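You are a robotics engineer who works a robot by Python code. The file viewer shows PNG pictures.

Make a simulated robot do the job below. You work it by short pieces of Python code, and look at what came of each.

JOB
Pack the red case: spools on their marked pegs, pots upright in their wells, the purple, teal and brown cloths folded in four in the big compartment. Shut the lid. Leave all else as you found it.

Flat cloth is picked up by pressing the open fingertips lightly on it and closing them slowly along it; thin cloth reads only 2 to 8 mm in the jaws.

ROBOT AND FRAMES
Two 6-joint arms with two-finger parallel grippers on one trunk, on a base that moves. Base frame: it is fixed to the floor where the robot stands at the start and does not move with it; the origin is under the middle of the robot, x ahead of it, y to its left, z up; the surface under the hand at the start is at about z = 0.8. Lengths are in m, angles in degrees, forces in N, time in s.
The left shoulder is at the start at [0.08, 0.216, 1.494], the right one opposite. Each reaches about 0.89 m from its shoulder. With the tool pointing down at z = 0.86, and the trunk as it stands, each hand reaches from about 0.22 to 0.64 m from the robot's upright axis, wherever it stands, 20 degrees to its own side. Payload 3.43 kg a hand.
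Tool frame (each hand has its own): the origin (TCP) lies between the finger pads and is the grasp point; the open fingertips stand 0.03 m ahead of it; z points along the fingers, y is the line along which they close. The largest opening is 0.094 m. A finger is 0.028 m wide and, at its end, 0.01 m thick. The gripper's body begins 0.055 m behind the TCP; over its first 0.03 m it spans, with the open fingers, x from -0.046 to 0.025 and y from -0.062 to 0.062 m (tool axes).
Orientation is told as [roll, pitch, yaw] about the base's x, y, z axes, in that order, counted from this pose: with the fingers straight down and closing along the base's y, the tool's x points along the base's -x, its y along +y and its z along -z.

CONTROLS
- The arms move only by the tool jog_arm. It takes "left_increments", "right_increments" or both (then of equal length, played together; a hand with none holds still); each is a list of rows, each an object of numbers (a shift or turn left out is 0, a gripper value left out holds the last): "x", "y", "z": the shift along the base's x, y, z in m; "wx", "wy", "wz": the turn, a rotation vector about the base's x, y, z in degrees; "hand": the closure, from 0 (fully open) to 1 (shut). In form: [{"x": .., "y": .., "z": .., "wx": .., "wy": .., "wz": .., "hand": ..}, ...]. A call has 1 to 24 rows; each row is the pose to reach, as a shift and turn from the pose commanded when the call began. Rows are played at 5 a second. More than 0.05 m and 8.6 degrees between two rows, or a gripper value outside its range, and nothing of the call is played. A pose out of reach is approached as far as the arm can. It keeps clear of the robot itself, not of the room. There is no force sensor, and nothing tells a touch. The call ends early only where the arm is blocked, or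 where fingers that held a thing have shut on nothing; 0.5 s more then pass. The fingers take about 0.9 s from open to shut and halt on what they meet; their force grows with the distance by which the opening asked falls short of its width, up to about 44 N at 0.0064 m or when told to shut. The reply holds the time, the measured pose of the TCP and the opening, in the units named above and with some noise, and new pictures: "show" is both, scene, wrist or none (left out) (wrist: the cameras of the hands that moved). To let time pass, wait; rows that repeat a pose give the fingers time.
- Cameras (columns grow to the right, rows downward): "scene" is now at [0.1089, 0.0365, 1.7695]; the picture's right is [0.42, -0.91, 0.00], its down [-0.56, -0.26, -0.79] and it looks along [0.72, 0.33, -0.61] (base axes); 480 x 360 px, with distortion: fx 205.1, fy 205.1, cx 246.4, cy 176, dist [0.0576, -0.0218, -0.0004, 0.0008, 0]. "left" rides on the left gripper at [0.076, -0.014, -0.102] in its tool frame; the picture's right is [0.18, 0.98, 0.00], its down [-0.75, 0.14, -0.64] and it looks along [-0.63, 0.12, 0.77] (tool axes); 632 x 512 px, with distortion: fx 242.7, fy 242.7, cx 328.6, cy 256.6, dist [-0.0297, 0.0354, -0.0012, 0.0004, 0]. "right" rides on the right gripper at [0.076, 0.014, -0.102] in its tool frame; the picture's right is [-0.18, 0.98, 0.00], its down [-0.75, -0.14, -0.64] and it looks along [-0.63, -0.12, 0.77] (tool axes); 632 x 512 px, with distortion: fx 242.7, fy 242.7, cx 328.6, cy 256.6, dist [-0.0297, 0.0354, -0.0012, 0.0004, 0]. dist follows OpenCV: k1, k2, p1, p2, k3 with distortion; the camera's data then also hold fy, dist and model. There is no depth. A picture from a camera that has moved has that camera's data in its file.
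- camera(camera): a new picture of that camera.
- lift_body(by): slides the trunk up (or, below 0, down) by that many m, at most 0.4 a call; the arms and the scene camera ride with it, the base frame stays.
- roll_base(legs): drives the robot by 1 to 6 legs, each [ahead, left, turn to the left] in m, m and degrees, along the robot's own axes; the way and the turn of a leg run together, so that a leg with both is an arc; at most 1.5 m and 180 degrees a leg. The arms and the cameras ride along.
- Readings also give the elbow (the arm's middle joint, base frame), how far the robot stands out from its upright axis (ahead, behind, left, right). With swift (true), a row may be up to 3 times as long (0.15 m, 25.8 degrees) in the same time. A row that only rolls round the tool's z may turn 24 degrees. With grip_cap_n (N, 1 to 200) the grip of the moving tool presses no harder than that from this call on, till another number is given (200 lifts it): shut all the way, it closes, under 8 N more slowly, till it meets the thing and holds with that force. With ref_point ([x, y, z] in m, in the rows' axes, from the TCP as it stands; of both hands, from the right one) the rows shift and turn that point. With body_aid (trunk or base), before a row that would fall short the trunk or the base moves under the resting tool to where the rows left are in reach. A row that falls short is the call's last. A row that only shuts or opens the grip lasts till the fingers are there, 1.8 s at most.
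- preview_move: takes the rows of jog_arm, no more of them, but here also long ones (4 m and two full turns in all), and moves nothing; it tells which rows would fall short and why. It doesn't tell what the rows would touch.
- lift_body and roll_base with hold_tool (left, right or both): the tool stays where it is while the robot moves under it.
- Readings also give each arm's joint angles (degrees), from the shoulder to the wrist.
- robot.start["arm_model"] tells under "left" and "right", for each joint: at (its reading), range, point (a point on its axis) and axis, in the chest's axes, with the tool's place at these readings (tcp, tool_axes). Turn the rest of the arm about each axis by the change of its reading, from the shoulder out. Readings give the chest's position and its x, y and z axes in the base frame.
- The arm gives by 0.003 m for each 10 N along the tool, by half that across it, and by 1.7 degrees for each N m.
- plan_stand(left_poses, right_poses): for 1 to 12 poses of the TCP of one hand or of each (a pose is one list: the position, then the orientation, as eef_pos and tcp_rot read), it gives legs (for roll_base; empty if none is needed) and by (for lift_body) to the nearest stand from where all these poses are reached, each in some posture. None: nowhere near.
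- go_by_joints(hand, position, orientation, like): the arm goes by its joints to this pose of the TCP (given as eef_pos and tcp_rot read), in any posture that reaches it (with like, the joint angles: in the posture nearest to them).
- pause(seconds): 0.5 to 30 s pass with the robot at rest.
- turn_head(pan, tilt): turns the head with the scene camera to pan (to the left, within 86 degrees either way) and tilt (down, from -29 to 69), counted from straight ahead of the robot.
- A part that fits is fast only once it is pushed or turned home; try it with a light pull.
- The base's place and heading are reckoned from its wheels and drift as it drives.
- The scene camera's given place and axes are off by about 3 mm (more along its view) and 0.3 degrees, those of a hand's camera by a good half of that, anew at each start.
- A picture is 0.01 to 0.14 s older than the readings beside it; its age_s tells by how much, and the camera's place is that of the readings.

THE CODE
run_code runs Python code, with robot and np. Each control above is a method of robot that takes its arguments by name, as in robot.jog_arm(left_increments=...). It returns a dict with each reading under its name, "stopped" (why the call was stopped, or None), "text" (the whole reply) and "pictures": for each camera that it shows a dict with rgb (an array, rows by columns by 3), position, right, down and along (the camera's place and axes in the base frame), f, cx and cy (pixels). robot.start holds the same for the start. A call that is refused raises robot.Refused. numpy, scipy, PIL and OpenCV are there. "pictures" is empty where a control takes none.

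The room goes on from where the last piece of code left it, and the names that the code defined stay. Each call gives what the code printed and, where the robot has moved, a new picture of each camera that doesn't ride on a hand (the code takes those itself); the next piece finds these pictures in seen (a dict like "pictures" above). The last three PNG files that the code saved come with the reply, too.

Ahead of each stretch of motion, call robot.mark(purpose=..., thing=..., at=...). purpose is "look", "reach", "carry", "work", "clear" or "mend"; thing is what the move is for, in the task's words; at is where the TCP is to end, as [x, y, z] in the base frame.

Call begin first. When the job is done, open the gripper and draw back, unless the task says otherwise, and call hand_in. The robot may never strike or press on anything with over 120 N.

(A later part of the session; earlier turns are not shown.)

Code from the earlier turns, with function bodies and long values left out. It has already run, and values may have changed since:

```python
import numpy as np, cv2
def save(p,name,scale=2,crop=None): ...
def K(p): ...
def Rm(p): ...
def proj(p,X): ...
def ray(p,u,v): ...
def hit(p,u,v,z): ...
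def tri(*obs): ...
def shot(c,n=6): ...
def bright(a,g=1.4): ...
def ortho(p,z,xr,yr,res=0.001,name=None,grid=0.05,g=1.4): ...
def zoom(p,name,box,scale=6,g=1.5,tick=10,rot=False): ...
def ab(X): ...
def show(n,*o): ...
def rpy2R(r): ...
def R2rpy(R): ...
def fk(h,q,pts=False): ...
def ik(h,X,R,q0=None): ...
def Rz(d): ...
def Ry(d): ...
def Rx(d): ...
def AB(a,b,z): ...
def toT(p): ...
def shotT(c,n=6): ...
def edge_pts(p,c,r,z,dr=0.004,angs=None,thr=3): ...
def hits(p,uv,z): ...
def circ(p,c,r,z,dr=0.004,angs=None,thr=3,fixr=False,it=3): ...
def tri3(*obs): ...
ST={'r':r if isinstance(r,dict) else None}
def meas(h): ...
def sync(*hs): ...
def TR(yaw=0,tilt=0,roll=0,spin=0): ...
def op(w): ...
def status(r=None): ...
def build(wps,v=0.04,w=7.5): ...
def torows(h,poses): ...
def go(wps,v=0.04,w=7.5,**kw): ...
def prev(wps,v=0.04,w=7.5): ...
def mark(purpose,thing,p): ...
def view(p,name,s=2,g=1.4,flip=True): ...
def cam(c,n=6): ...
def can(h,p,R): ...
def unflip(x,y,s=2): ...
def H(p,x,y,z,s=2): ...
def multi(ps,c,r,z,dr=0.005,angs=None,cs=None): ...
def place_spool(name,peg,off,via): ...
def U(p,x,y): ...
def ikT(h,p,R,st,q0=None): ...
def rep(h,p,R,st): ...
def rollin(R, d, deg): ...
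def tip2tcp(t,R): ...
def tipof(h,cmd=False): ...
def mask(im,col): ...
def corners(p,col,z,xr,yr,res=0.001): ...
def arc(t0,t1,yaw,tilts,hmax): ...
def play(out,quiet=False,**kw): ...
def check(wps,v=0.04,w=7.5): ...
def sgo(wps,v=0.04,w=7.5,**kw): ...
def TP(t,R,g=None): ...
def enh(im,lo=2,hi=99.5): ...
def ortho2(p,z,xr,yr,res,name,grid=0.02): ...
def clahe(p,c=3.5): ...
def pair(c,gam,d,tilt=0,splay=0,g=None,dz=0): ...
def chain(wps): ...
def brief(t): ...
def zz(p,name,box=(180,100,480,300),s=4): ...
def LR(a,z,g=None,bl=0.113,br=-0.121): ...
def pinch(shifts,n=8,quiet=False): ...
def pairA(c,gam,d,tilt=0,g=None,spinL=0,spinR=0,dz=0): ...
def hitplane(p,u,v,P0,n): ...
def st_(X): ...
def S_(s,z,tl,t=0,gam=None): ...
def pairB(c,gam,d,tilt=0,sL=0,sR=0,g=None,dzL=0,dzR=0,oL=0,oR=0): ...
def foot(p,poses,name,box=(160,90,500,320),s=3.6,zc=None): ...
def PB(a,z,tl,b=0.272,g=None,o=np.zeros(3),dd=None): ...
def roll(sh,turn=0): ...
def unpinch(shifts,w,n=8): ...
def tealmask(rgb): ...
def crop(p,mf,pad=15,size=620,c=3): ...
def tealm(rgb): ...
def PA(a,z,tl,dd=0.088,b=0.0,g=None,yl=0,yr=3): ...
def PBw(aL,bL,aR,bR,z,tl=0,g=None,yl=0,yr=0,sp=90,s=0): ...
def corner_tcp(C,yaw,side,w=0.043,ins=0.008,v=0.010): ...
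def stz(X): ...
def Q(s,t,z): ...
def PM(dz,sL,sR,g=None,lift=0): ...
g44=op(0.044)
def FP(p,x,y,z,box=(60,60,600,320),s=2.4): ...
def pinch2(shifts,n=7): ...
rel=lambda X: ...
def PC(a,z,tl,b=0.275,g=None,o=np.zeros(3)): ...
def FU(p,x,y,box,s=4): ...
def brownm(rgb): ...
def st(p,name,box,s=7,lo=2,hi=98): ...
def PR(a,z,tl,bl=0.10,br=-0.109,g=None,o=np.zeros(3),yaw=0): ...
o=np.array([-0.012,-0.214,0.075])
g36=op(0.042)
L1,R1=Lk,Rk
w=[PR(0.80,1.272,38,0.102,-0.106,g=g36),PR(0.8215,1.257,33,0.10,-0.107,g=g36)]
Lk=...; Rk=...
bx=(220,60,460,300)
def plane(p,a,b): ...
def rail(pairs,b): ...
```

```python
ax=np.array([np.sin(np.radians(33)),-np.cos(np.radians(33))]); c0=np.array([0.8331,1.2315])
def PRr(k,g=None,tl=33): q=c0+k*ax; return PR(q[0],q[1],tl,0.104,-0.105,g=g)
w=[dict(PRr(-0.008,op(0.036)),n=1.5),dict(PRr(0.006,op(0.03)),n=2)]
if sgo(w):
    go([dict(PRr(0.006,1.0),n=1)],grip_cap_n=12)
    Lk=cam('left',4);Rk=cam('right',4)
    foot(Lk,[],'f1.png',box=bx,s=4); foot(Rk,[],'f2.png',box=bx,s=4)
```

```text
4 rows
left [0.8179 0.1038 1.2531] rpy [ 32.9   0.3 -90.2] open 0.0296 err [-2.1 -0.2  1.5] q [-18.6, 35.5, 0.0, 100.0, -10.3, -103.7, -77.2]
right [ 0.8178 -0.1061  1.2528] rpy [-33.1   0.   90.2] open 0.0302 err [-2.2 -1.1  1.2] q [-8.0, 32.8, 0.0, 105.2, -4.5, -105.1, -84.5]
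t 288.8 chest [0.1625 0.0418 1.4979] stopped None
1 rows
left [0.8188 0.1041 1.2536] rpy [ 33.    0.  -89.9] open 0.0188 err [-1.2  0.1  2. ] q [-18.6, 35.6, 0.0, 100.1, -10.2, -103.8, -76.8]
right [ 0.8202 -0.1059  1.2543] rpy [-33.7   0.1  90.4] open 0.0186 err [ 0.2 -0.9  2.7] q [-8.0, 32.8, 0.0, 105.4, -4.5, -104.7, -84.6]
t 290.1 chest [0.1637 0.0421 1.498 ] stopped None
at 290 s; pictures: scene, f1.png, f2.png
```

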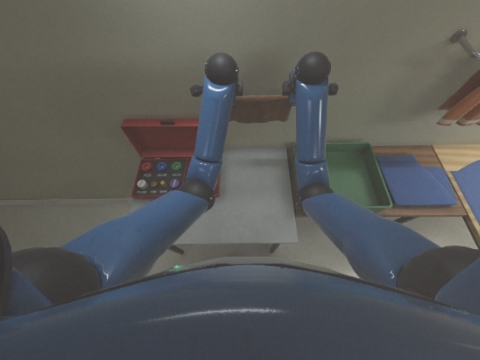

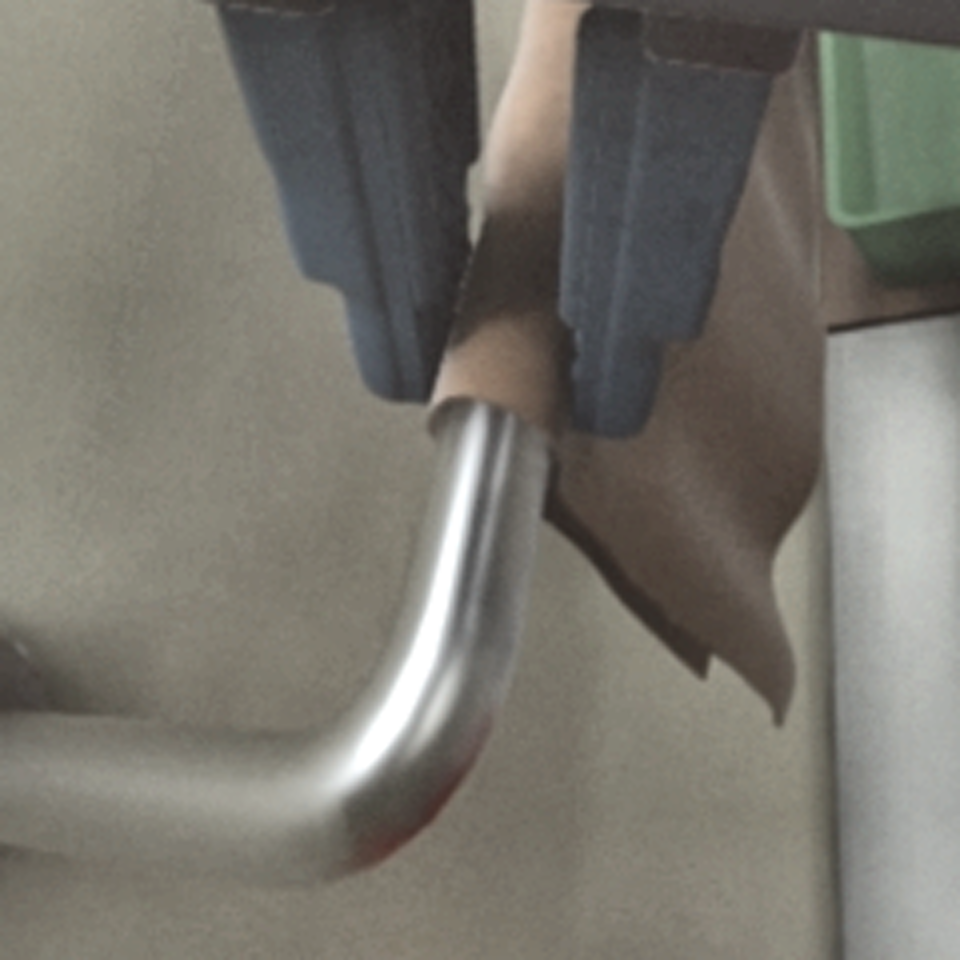

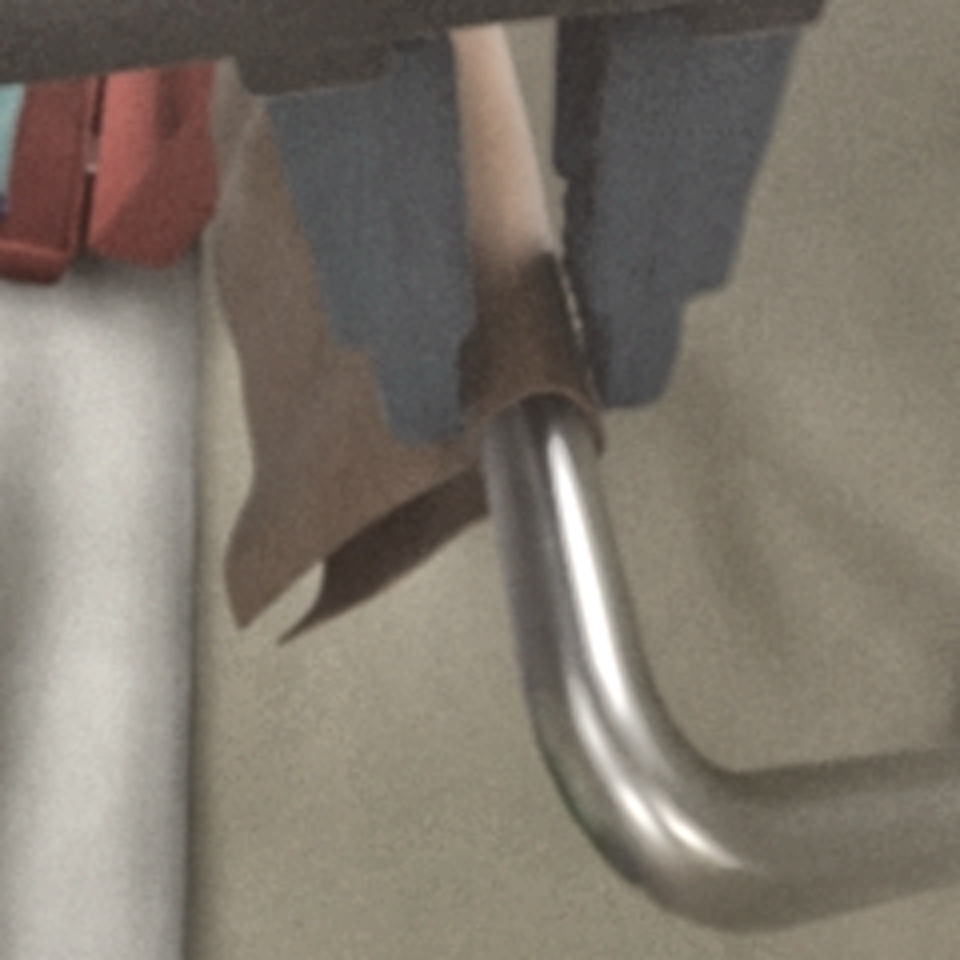

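```python
mark('work','brown cloth: lift its fold off the rail',[0.80,0,1.28])
if sgo([dict(PRr(-0.012,1.0),n=9),dict(PRr(-0.024,1.0),n=2)]):
    Lk=cam('left',4);Rk=cam('right',4)
    foot(Lk,[],'f1.png',box=bx,s=4); foot(Rk,[],'f2.png',box=bx,s=4)
```

```text
11 rows
left [0.8017 0.1036 1.2779] rpy [ 33.   0. -90.] open 0.0026 err [-2.  -0.4  1.1] q [-19.2, 36.3, 0.0, 104.5, -10.9, -108.8, -77.5]
right [ 0.8019 -0.1059  1.2779] rpy [-33.1   0.1  90.4] open 0.0026 err [-1.8 -0.9  1.1] q [-8.3, 33.8, 0.0, 109.6, -4.8, -110.4, -84.9]
t 293.3 chest [0.1628 0.042  1.4979] stopped None
at 294 s; pictures: scene, f1.png, f2.png
```

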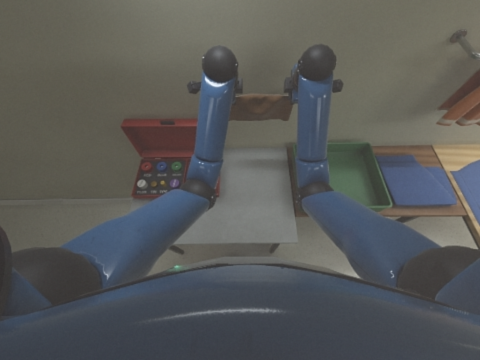

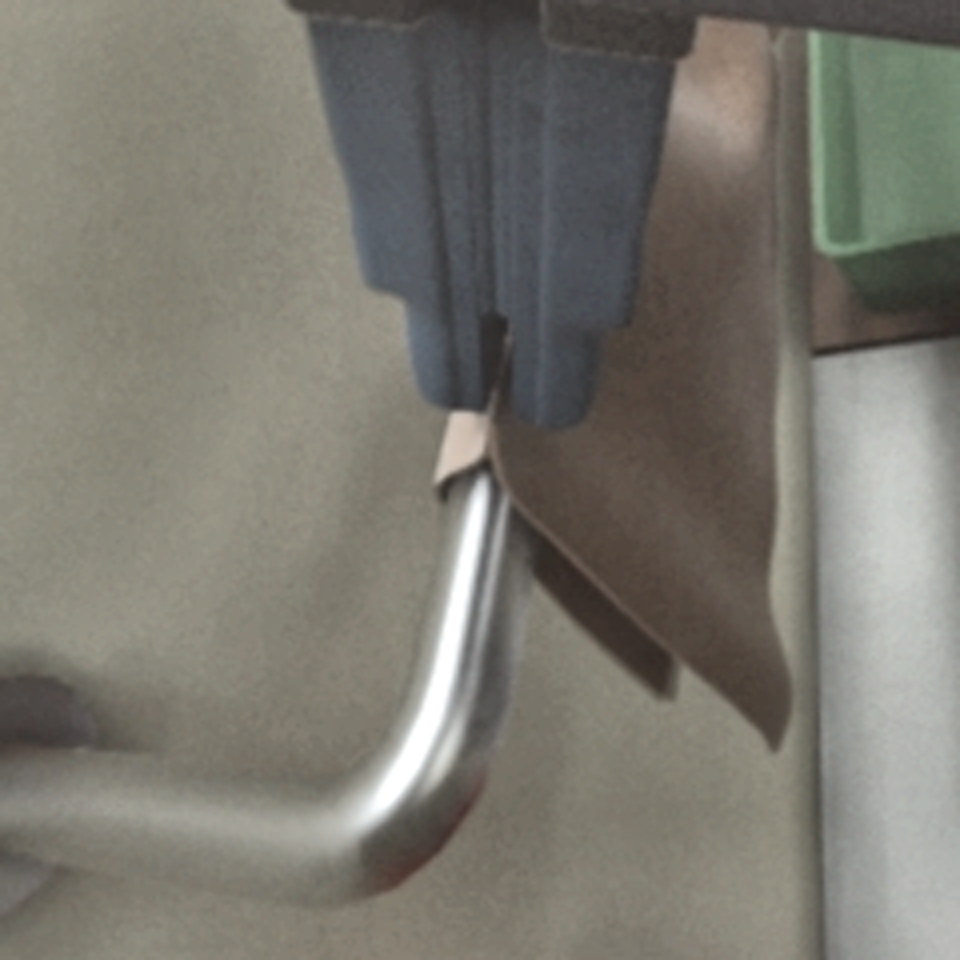

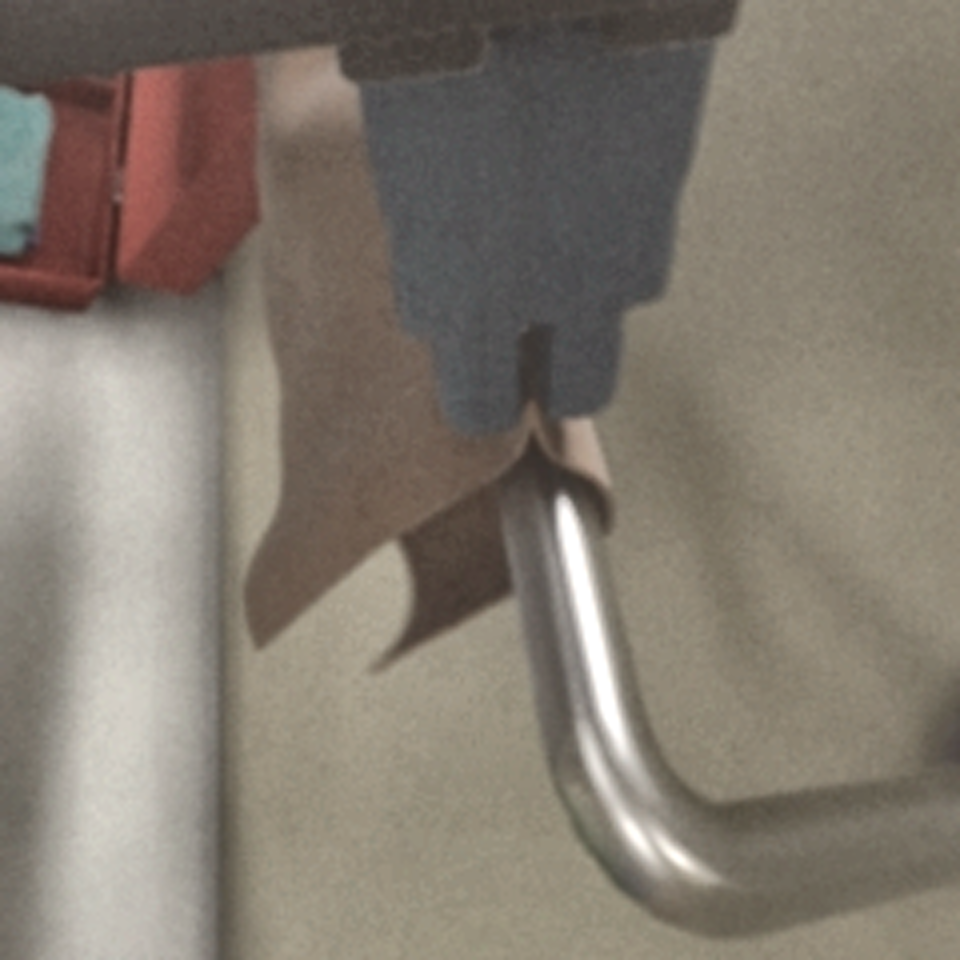

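```python
mark('carry','brown cloth: off the rail, to the table',[0.715,0.0,1.0])
dB=0.105
def PW(c,gam,tl,g=None): return pairB(c,gam,dB,tl,0,0,g)
gB=14; fB=Rz(gB)@np.array([1.,0,0]); tB=Rz(gB)@np.array([0,1.,0]); EB=np.array([0.595,-0.005,0])
def SB(s,z,tl,g=None): return PW(EB+s*fB+[0,0,z],gB,tl,g)
w=[PW([0.775,0,1.275],0,42),PW([0.69,0.002,1.265],2,49),PW([0.69,0.012,1.15],8,40),SB(0.135,1.02,32)]
if sgo(w,v=0.04,grip_cap_n=25):
    ST['r']=robot.lift_body(by=-0.05); sync(); status()
    Lk=cam('left',4);Rk=cam('right',4);Sk=cam('scene',6)
    view(Lk,'L.png');view(Rk,'R.png')
```

```text
10 rows
left [0.6834 0.1261 1.0467] rpy [ 32.   -0.2 -76.1] open 0.0023 err [-1.8  0.5  1.3] q [-25.3, 3.9, 0.0, 107.6, -19.4, -85.7, -54.0]
right [ 0.734  -0.0785  1.0459] rpy [-32.3  -0.3 104.3] open 0.0023 err [-1.9 -0.4  0.5] q [-9.7, 6.8, 0.0, 103.8, 2.7, -78.3, -94.1]
t 296.0 chest [0.1633 0.042  1.498 ] stopped None
left [0.6834 0.1261 0.998 ] rpy [ 32.1  -0.1 -76.2] open 0.0023 err [0. 0. 0.] q [-25.3, 4.0, 0.0, 107.7, -19.4, -85.9, -54.1]
right [ 0.7339 -0.0786  0.9978] rpy [-32.4  -0.2 104.3] open 0.0023 err [0. 0. 0.] q [-9.7, 6.9, 0.0, 104.0, 2.6, -78.5, -94.1]
t 297.1 chest [0.1627 0.042  1.4478] stopped None
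at 297 s; pictures: scene, L.png, R.png
```

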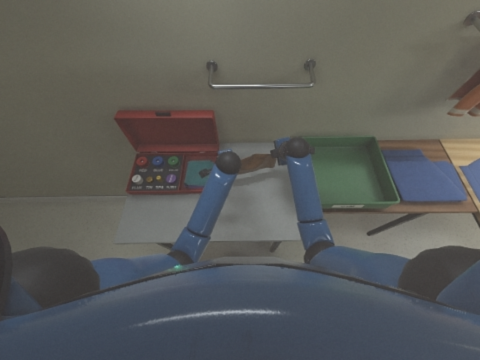

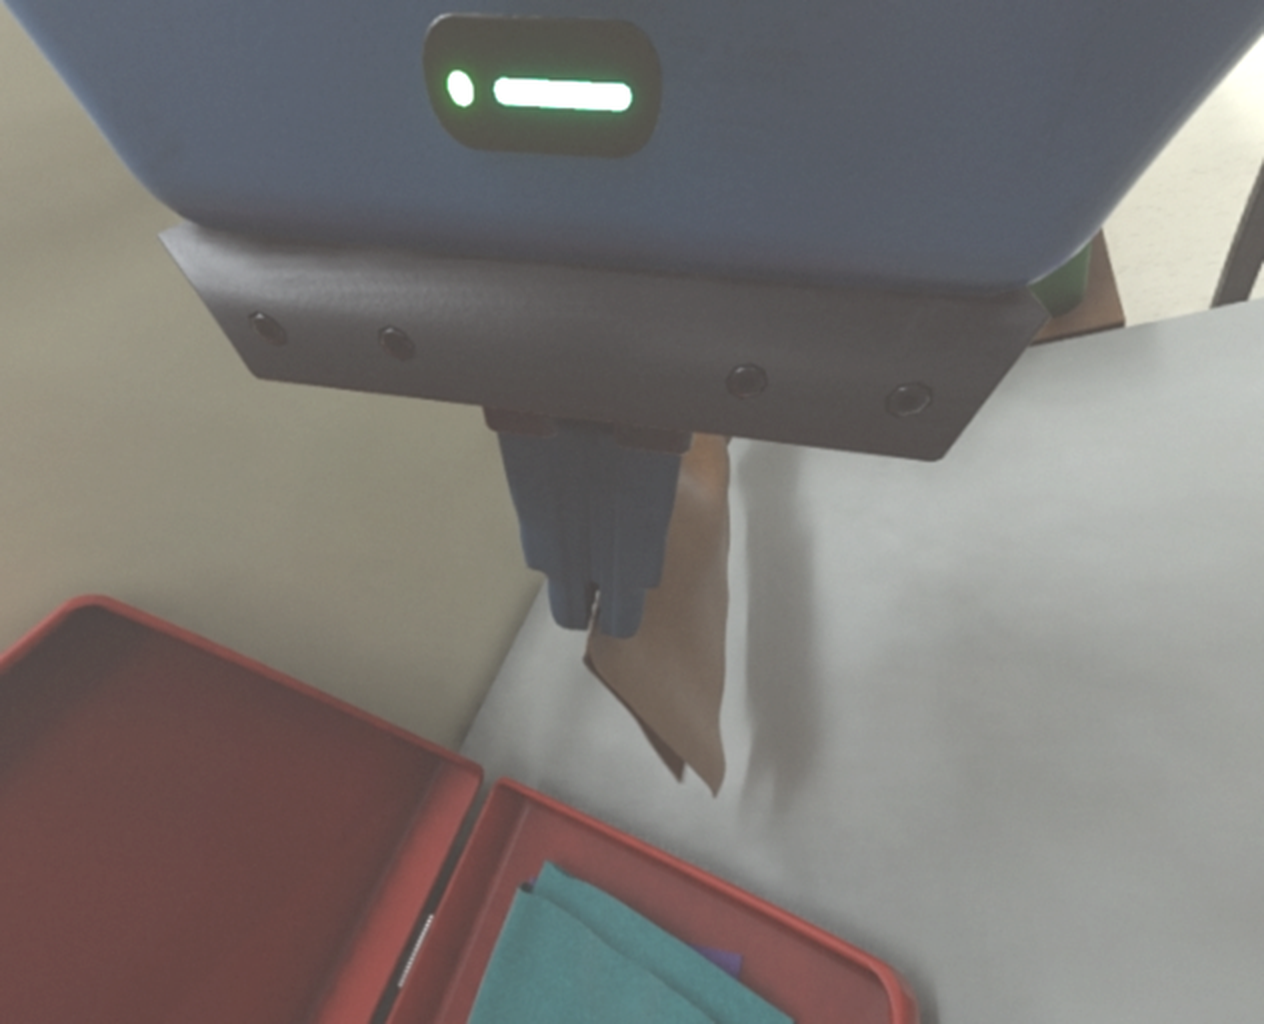

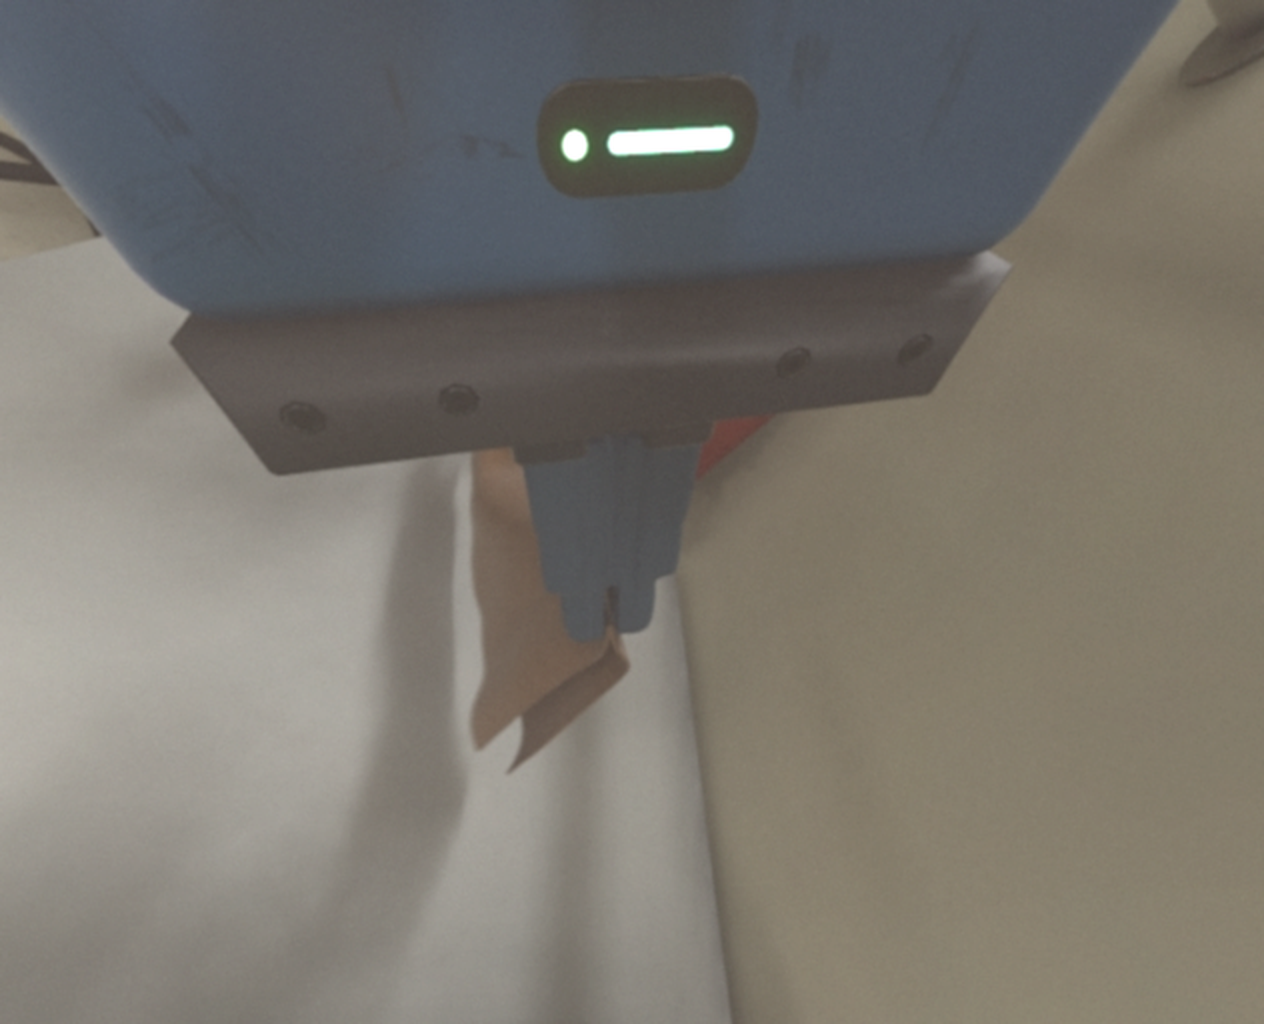

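```python
mark('work','brown cloth: lay it down folded in half',EB+[0,0,0.84])
w=[SB(0.148,0.935,30),SB(0.118,0.906,26),SB(0.065,0.868,20),SB(0.02,0.828,12),dict(SB(0.003,0.8085,5),n=1.5),
   dict(SB(-0.005,0.8068,3,op(0.016)),n=2),dict(SB(-0.018,0.8068,1,op(0.03)),n=2),dict(SB(-0.028,0.81,0,op(0.034)),n=1.6),dict(SB(-0.024,0.835,0,op(0.04)),n=1.3),
   {'left':TP(EB+0.035*fB+0.075*tB+[0,0,0.875],TR(gB-25,0,0,-90),g44),'right':TP(EB+0.0*fB-0.085*tB+[0,0,0.875],TR(gB-25,0,0,90),g44)}]
if sgo(w,v=0.03):
    Lk=cam('left',4);Rk=cam('right',4);Sk=cam('scene',6)
    view(Lk,'L.png');view(Rk,'R.png'); ortho2(Sk,0.804,(0.45,0.80),(-0.17,0.2),0.0004,'oS.png')
```

```text
19 rows
left [0.6105 0.0758 0.9036] rpy [  -0.2    0.  -100.9] open 0.0444 err [-0.3 -0.5 -1.4] q [-26.5, 8.9, 0.0, 90.1, 0.0, -99.2, -74.7]
right [ 0.6153 -0.0878  0.9038] rpy [ 0.1  0.  78.9] open 0.0438 err [-0.2 -0.3 -1.2] q [-12.7, 4.1, 0.0, 96.1, 0.0, -100.3, -66.0]
t 302.4 chest [0.1624 0.042  1.4479] stopped None
at 302 s; pictures: scene, L.png, R.png, oS.png
```

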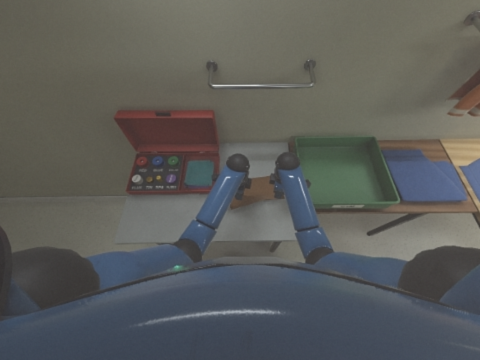

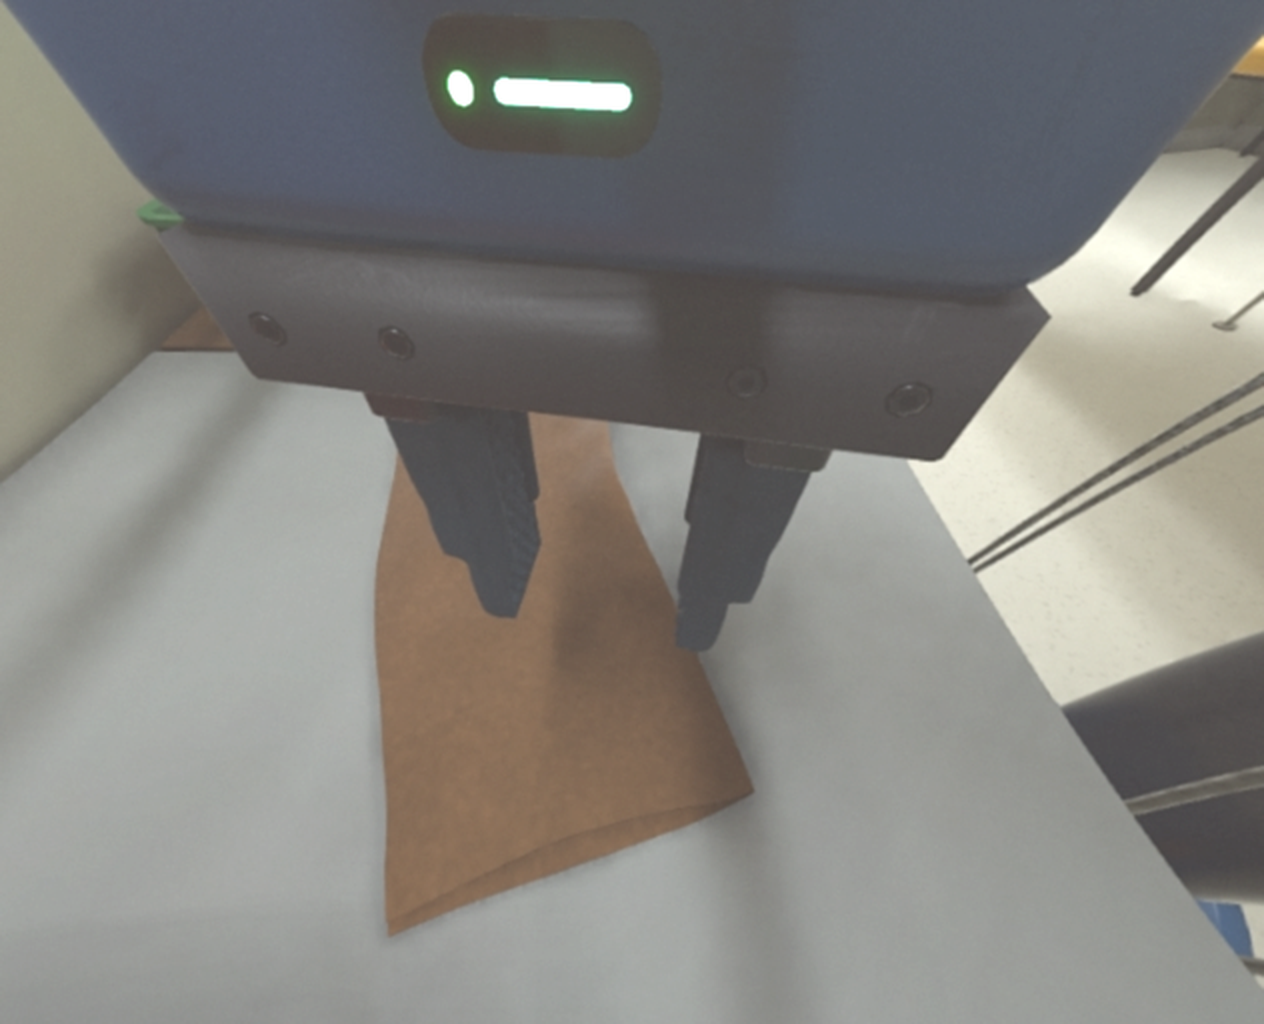

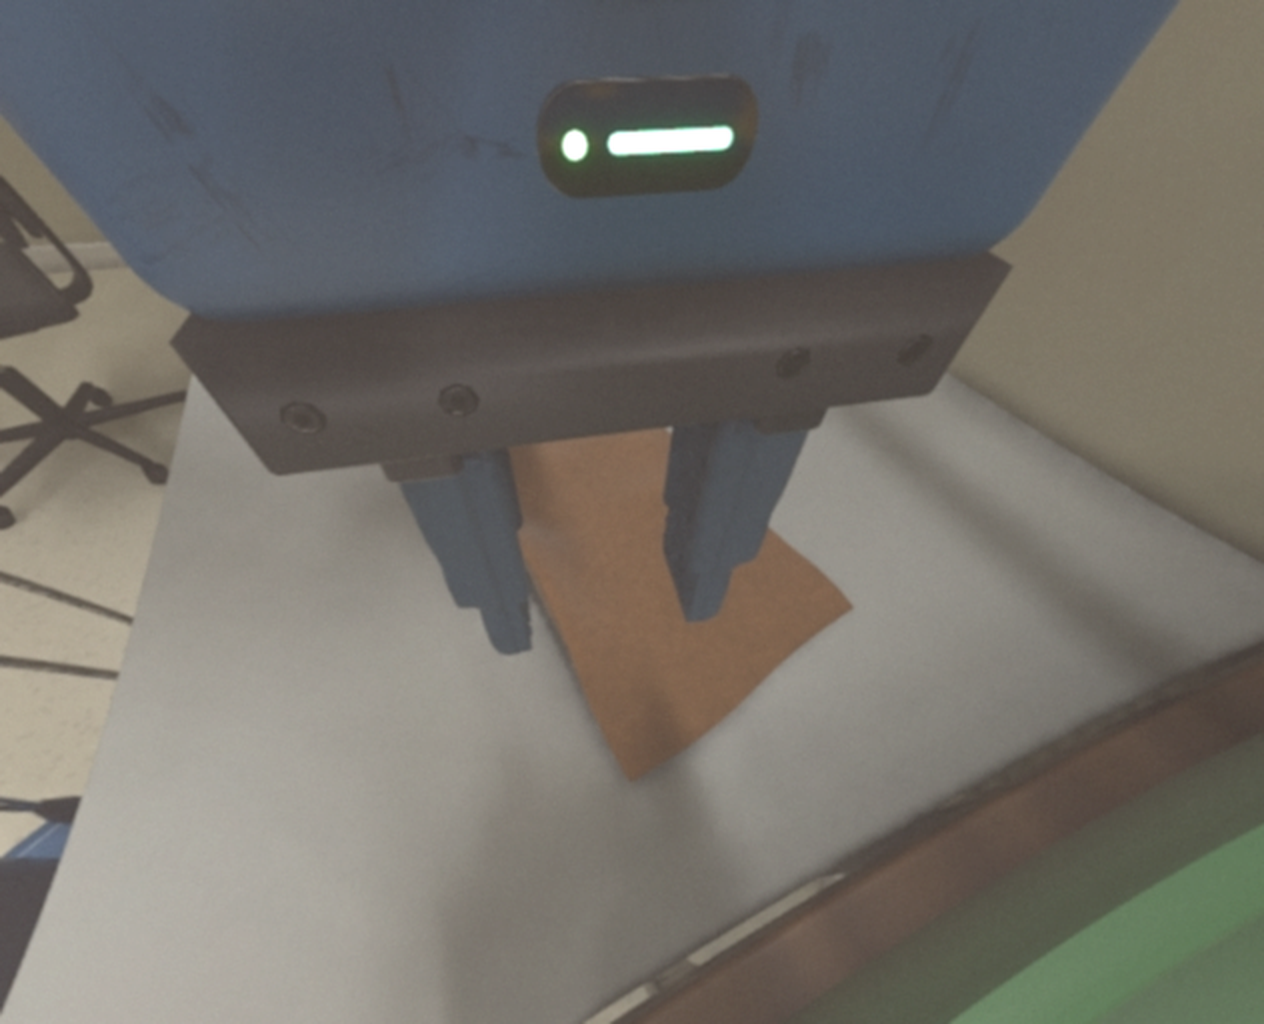

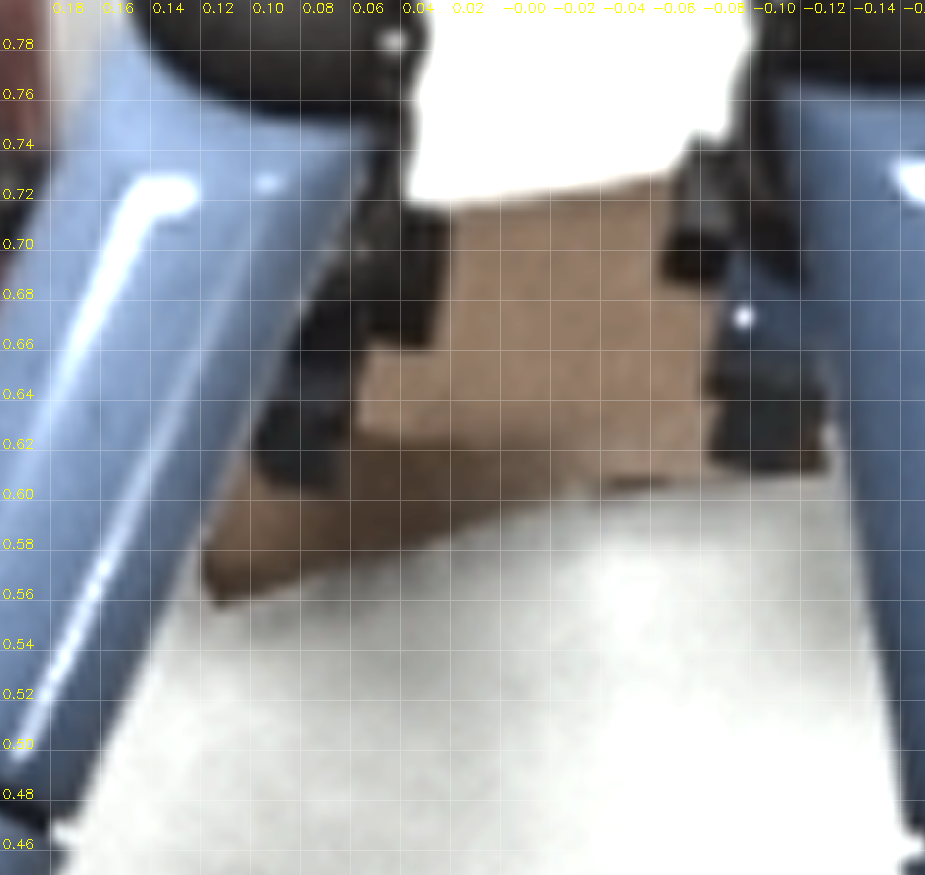

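```python
NL=H(Lk,753,792,0.809);FL=H(Lk,389,937,0.8045);NR=H(Rk,632,783,0.807);FR=H(Rk,853,606,0.8035)
print(NL,FL,NR,FR,np.linalg.norm((NL-NR)[:2]),np.linalg.norm((FL-FR)[:2]),np.linalg.norm((NL-FL)[:2]),np.linalg.norm((NR-FR)[:2]))
Mn=(NL+NR)/2;Mf=(FL+FR)/2; yaw=np.degrees(np.arctan2(*(Mf-Mn)[[1,0]])); print(Mn,Mf,yaw)
print('fold',[H(Lk,*q,0.812) for q in [(700,660),(660,565),(615,470)]],'free',[H(Lk,*q,0.8045) for q in [(383,750),(375,610),(397,460)]])
gam=yaw-90; fs=Rz(yaw)@np.array([1.,0,0]); ts=Rz(yaw)@np.array([0,1.,0]); cM=(Mn+Mf)/2+0.004*fs; cM[2]=0.8003; d=0.042; sL,sR=10,5
mark('reach','brown cloth: its middle line',cM+[0,0,0.03])
w1={'left':TP(cM+d*fs+[-0.01,0.04,0.072],TR(gam,0,-5,-58),g44),'right':TP(cM-d*fs+[0.0,-0.05,0.068],TR(gam,0,2,122),g44)}
w=[w1,PM(0.04,sL,sR,g44)]
print(check(w+[PM(0.0,sL,sR,g44)],w=8.3))
```

```text
[0.5579 0.12   0.809 ] [0.6781 0.1571 0.8045] [ 0.6083 -0.1301  0.807 ] [ 0.7348 -0.1007  0.8035] 0.25510717270956856 0.2639085656187575 0.12576819775614084 0.12980471317855782
[ 0.5831 -0.005   0.808 ] [0.7064 0.0282 0.804 ] 15.08162782564384
fold [array([0.5712, 0.0723, 0.812 ]), array([0.5842, 0.0253, 0.812 ]), array([ 0.6045, -0.0379,  0.812 ])] free [array([0.6959, 0.1044, 0.8045]), array([0.7169, 0.0447, 0.8045]), array([ 0.7334, -0.0542,  0.8045])]
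True
at 302 s; pictures: scene
```

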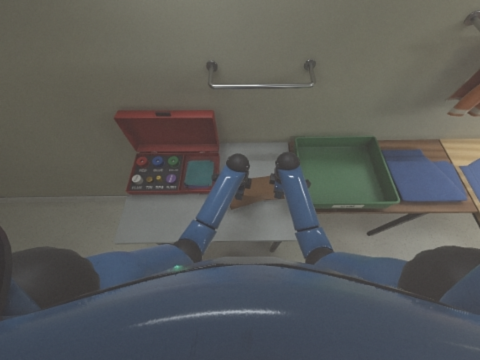

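```python
yaw=13.5; gam=yaw-90; fs=Rz(yaw)@np.array([1.,0,0]); ts=Rz(yaw)@np.array([0,1.,0]); cM=(Mn+Mf)/2+0.010*fs; cM[2]=0.8003; d=0.043
w1={'left':TP(cM+d*fs+[-0.01,0.04,0.072],TR(gam,0,-5,-58),g44),'right':TP(cM-d*fs+[0.0,-0.05,0.068],TR(gam,0,2,122),g44)}
w=[w1,PM(0.04,sL,sR,g44)]
if check(w+[PM(0.0,sL,sR,g44)],w=8.3) and go(w,w=8.3):
    Lk=cam('left',4);Rk=cam('right',4); P_=PM(0,sL,sR)
    foot(Lk,[(P_['left'][0],P_['left'][1],0.044)],'f1.png',box=(60,60,600,320),s=2.4,zc=0.8045)
    foot(Rk,[(P_['right'][0],P_['right'][1],0.044)],'f2.png',box=(60,60,600,320),s=2.4,zc=0.804)
```

```text
8 rows
left [0.7015 0.0244 0.8708] rpy [  -0.1  -10.  -166.5] open 0.0444 err [ 0.1 -0.7 -1.5] q [-24.8, 35.4, 0.0, 42.8, 6.0, -86.2, -142.8]
right [0.6111 0.0039 0.8698] rpy [ 0.1 -4.9 13.2] open 0.0438 err [ 0.9  0.6 -1.6] q [-26.0, 5.5, 0.0, 88.2, -1.0, -88.9, 13.0]
t 304.4 chest [0.1629 0.0419 1.4479] stopped None
at 304 s; pictures: scene, f1.png, f2.png
```

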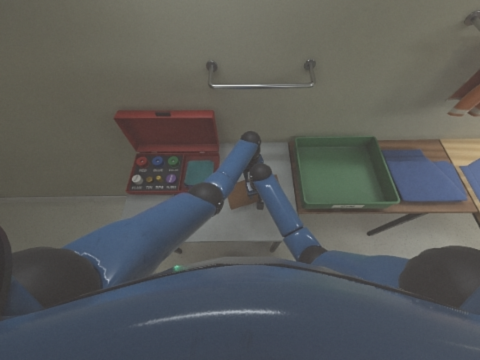

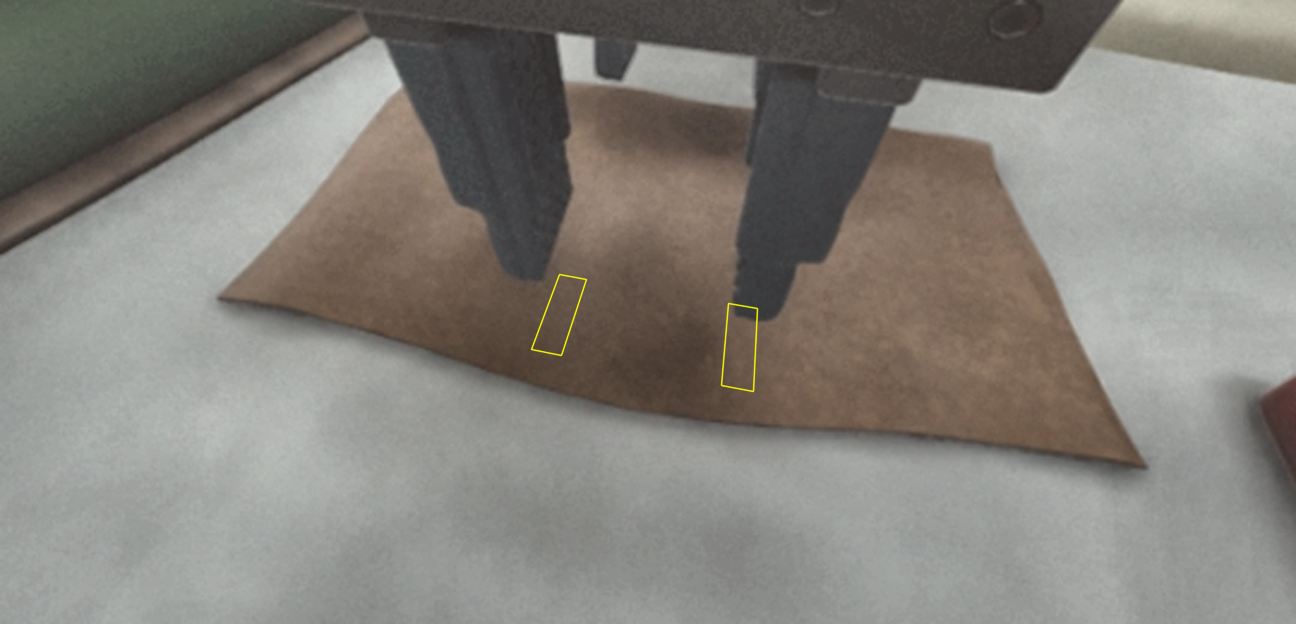

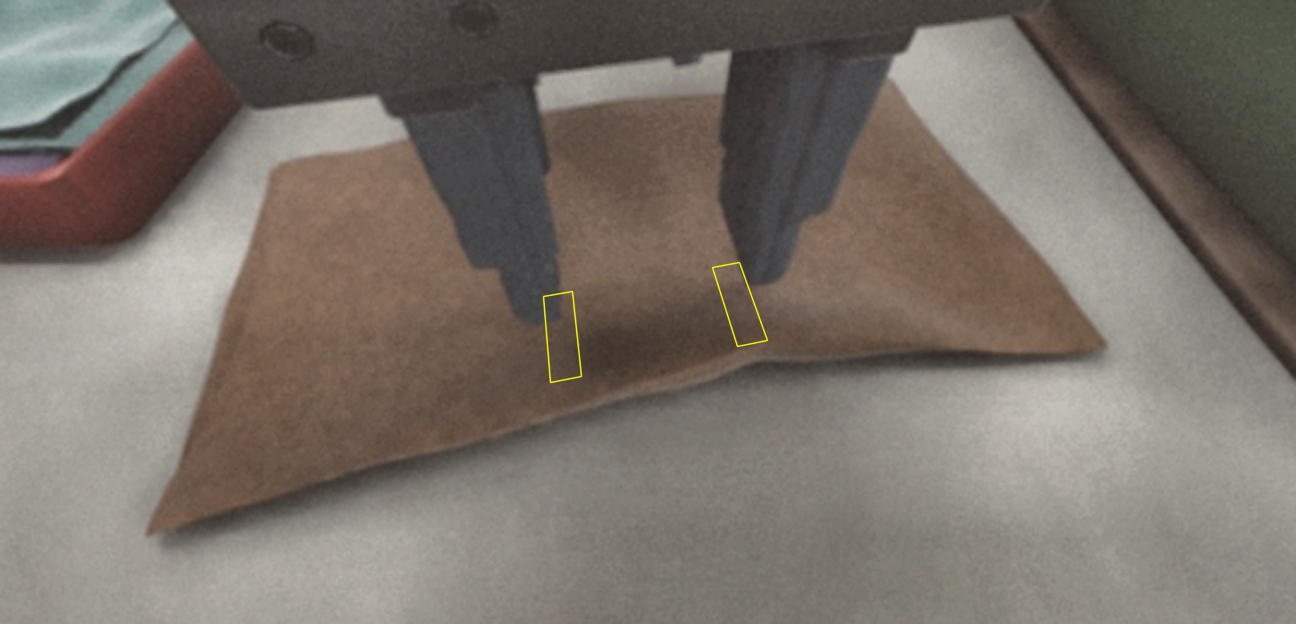

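```python
rel=lambda X:np.array([(X-cM)@fs,(X-cM)@ts]).round(4)
a1,a3=[rel(FP(Rk,*q)) for q in [(147,536,0.807),(1106,345,0.807)]]
b1,b2=[rel(FP(Lk,*q)) for q in [(1147,468,0.805),(218,298,0.805)]]
print(a1,a3,b1,b2,'near mid',(a1[1]+a3[1])/2,'far mid',(b1[1]+b2[1])/2, 'fold',rel(FP(Rk,660,390,0.808)),'free',rel(FP(Lk,640,409,0.8045)))
print(tri((Rk,600-147/2.4-.5,320-536/2.4-.5),(Lk,600-990/2.4-.5,320-144/2.4-.5)),tri((Lk,600-1147/2.4-.5,320-468/2.4-.5),(Rk,600-272/2.4-.5,320-166/2.4-.5)))
```

```text
[-0.0749  0.1263] [-0.0782 -0.1252] [0.0566 0.1313] [ 0.0595 -0.1312] near mid 0.0005499999999999949 far mid 4.999999999999449e-05 fold [-0.0664  0.0024] free [0.0677 0.0019]
(array([0.5525, 0.1201, 0.8055]), [0.00018527227592178206, 0.00018527227592178268]) (array([0.6754, 0.158 , 0.8004]), [0.00031057471968385227, 0.00031057471968379177])
at 304 s; pictures: none, as the robot has not moved
```

```python
d=0.0455; cM=cM+0.001*fs; cM[2]=0.8008
w=[dict(PM(0.008,sL,sR),n=2),dict(PM(0,sL,sR),n=1.6)]
if sgo(w):
    pinch2({'left':-0.015*fs,'right':-0.015*fs})
    Lk=cam('left',4);Rk=cam('right',4)
    foot(Lk,[],'f1.png',box=(60,60,600,320),s=2.4,zc=0.806); foot(Rk,[],'f2.png',box=(60,60,600,320),s=2.4,zc=0.804)
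```

```text
4 rows
left [0.704  0.0252 0.8341] rpy [   0.    -9.8 -166.3] open 0.0444 err [-0.7 -0.8  1.3] q [-24.5, 49.2, 0.0, 8.0, 6.6, -65.2, -145.2]
right [0.609  0.0027 0.8328] rpy [ 0.  -4.9 13.4] open 0.0438 err [ 0.3 -0.2  0.9] q [-26.0, 5.9, 0.0, 81.0, -1.1, -82.2, 13.0]
t 305.5 chest [0.1613 0.0419 1.4474] stopped None
8 rows
left [0.6888 0.0218 0.8343] rpy [  -0.1   -9.7 -166.5] open 0.0035 err [-1.4 -0.7  1.5] q [-25.6, 37.0, 0.0, 32.7, 6.1, -77.4, -142.9]
right [0.5955 0.0001 0.8332] rpy [ 0.  -5.2 13.4] open 0.0099 err [1.4 0.7 1.3] q [-26.5, 3.6, 0.0, 83.8, -1.2, -82.4, 13.5]
t 307.6 chest [0.1617 0.0421 1.448 ] stopped None
at 308 s; pictures: scene, f1.png, f2.png
```

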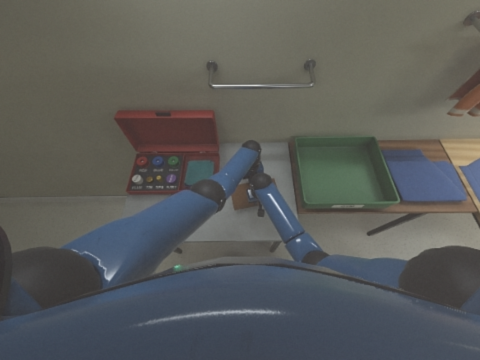

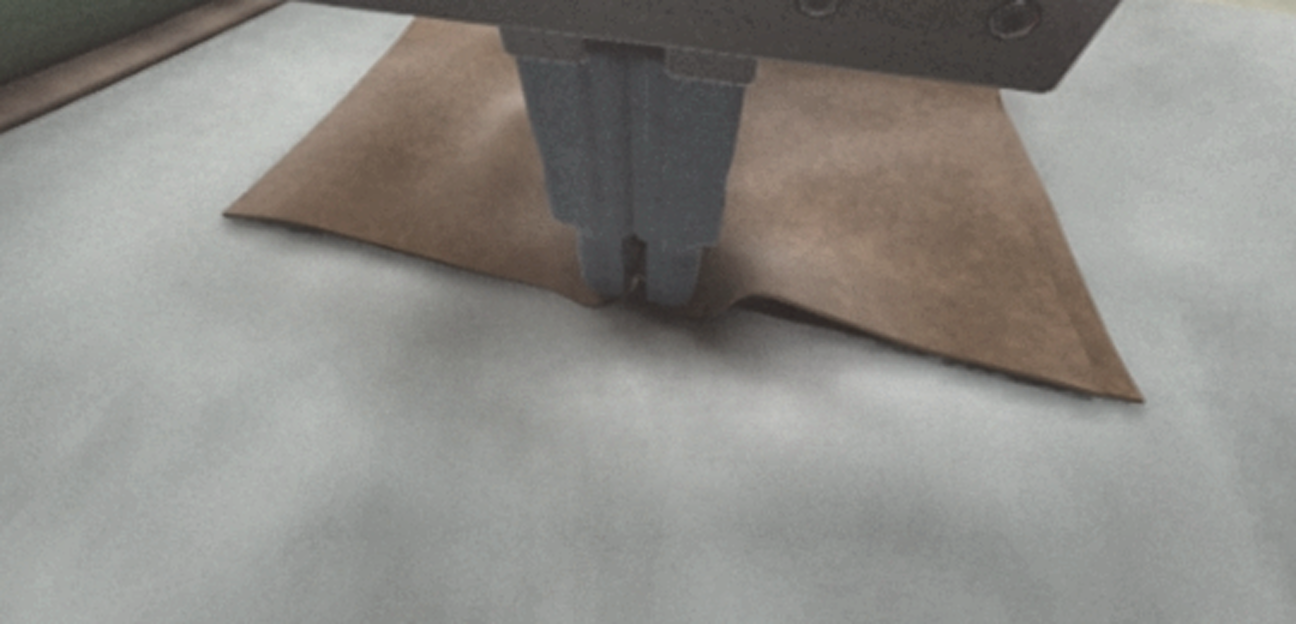

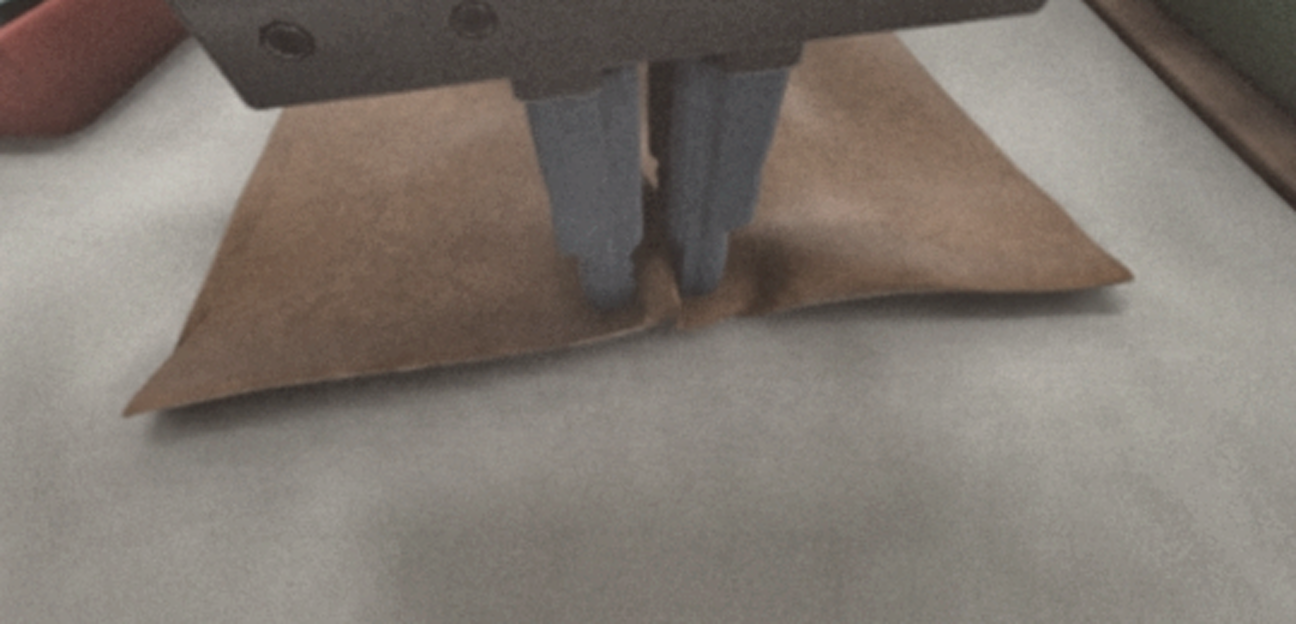

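```python
cM2=cM-0.015*fs; rel=lambda X:np.array([(X-cM2)@fs,(X-cM2)@ts]).round(4)
print([rel(FP(Rk,*q)) for q in [(122,416,0.809),(1135,277,0.809)]],[rel(FP(Lk,*q)) for q in [(1145,402,0.805),(222,214,0.805)]])
mark('work','brown cloth: second fold',[0.60,0.07,1.02])
w=[dict(pairB(cM2+[0,0,0.012],gam,d,0,sL,sR,dzL=0.0015),n=2),pairB(cM2+[0,0,0.04],gam+1,d,0,sL,sR,dzL=0.001),pairB([0.635,0.02,0.89],gam+12,d,3,sL,sR),pairB([0.63,0.035,0.94],-48,d,10,9,5),pairB([0.62,0.05,0.975],-24,d,17,8,6),pairB([0.60,0.065,0.995],0,d,22,7,7)]
if sgo(w,v=0.035):
    Lk=cam('left',4);Rk=cam('right',4);Sk=cam('scene',4)
    foot(Lk,[],'f1.png',box=(190,80,400,290),s=5); foot(Rk,[],'f2.png',box=(260,80,470,300),s=5); zoom(clahe(Sk,2),'Sz.png',(200,150,290,215),12,1.2,10)
```

```text
[array([-0.0672,  0.1127]), array([-0.0788, -0.1104])] [array([0.0635, 0.1097]), array([ 0.0566, -0.115 ])]
14 rows
left [0.5878 0.1136 1.0228] rpy [ 22.3  -6.3 -92.9] open 0.0035 err [-1.  -0.6  0.2] q [-24.2, -5.5, 0.0, 125.7, -2.4, -97.1, -68.5]
right [0.5892 0.0159 1.0213] rpy [-22.1  -6.5  92.7] open 0.0032 err [ 0.4  0.1 -1.3] q [-31.1, -2.4, 0.0, 122.1, -5.1, -97.3, -61.8]
t 311.4 chest [0.1622 0.0421 1.448 ] stopped None
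at 312 s; pictures: scene, f1.png, f2.png, Sz.png
```

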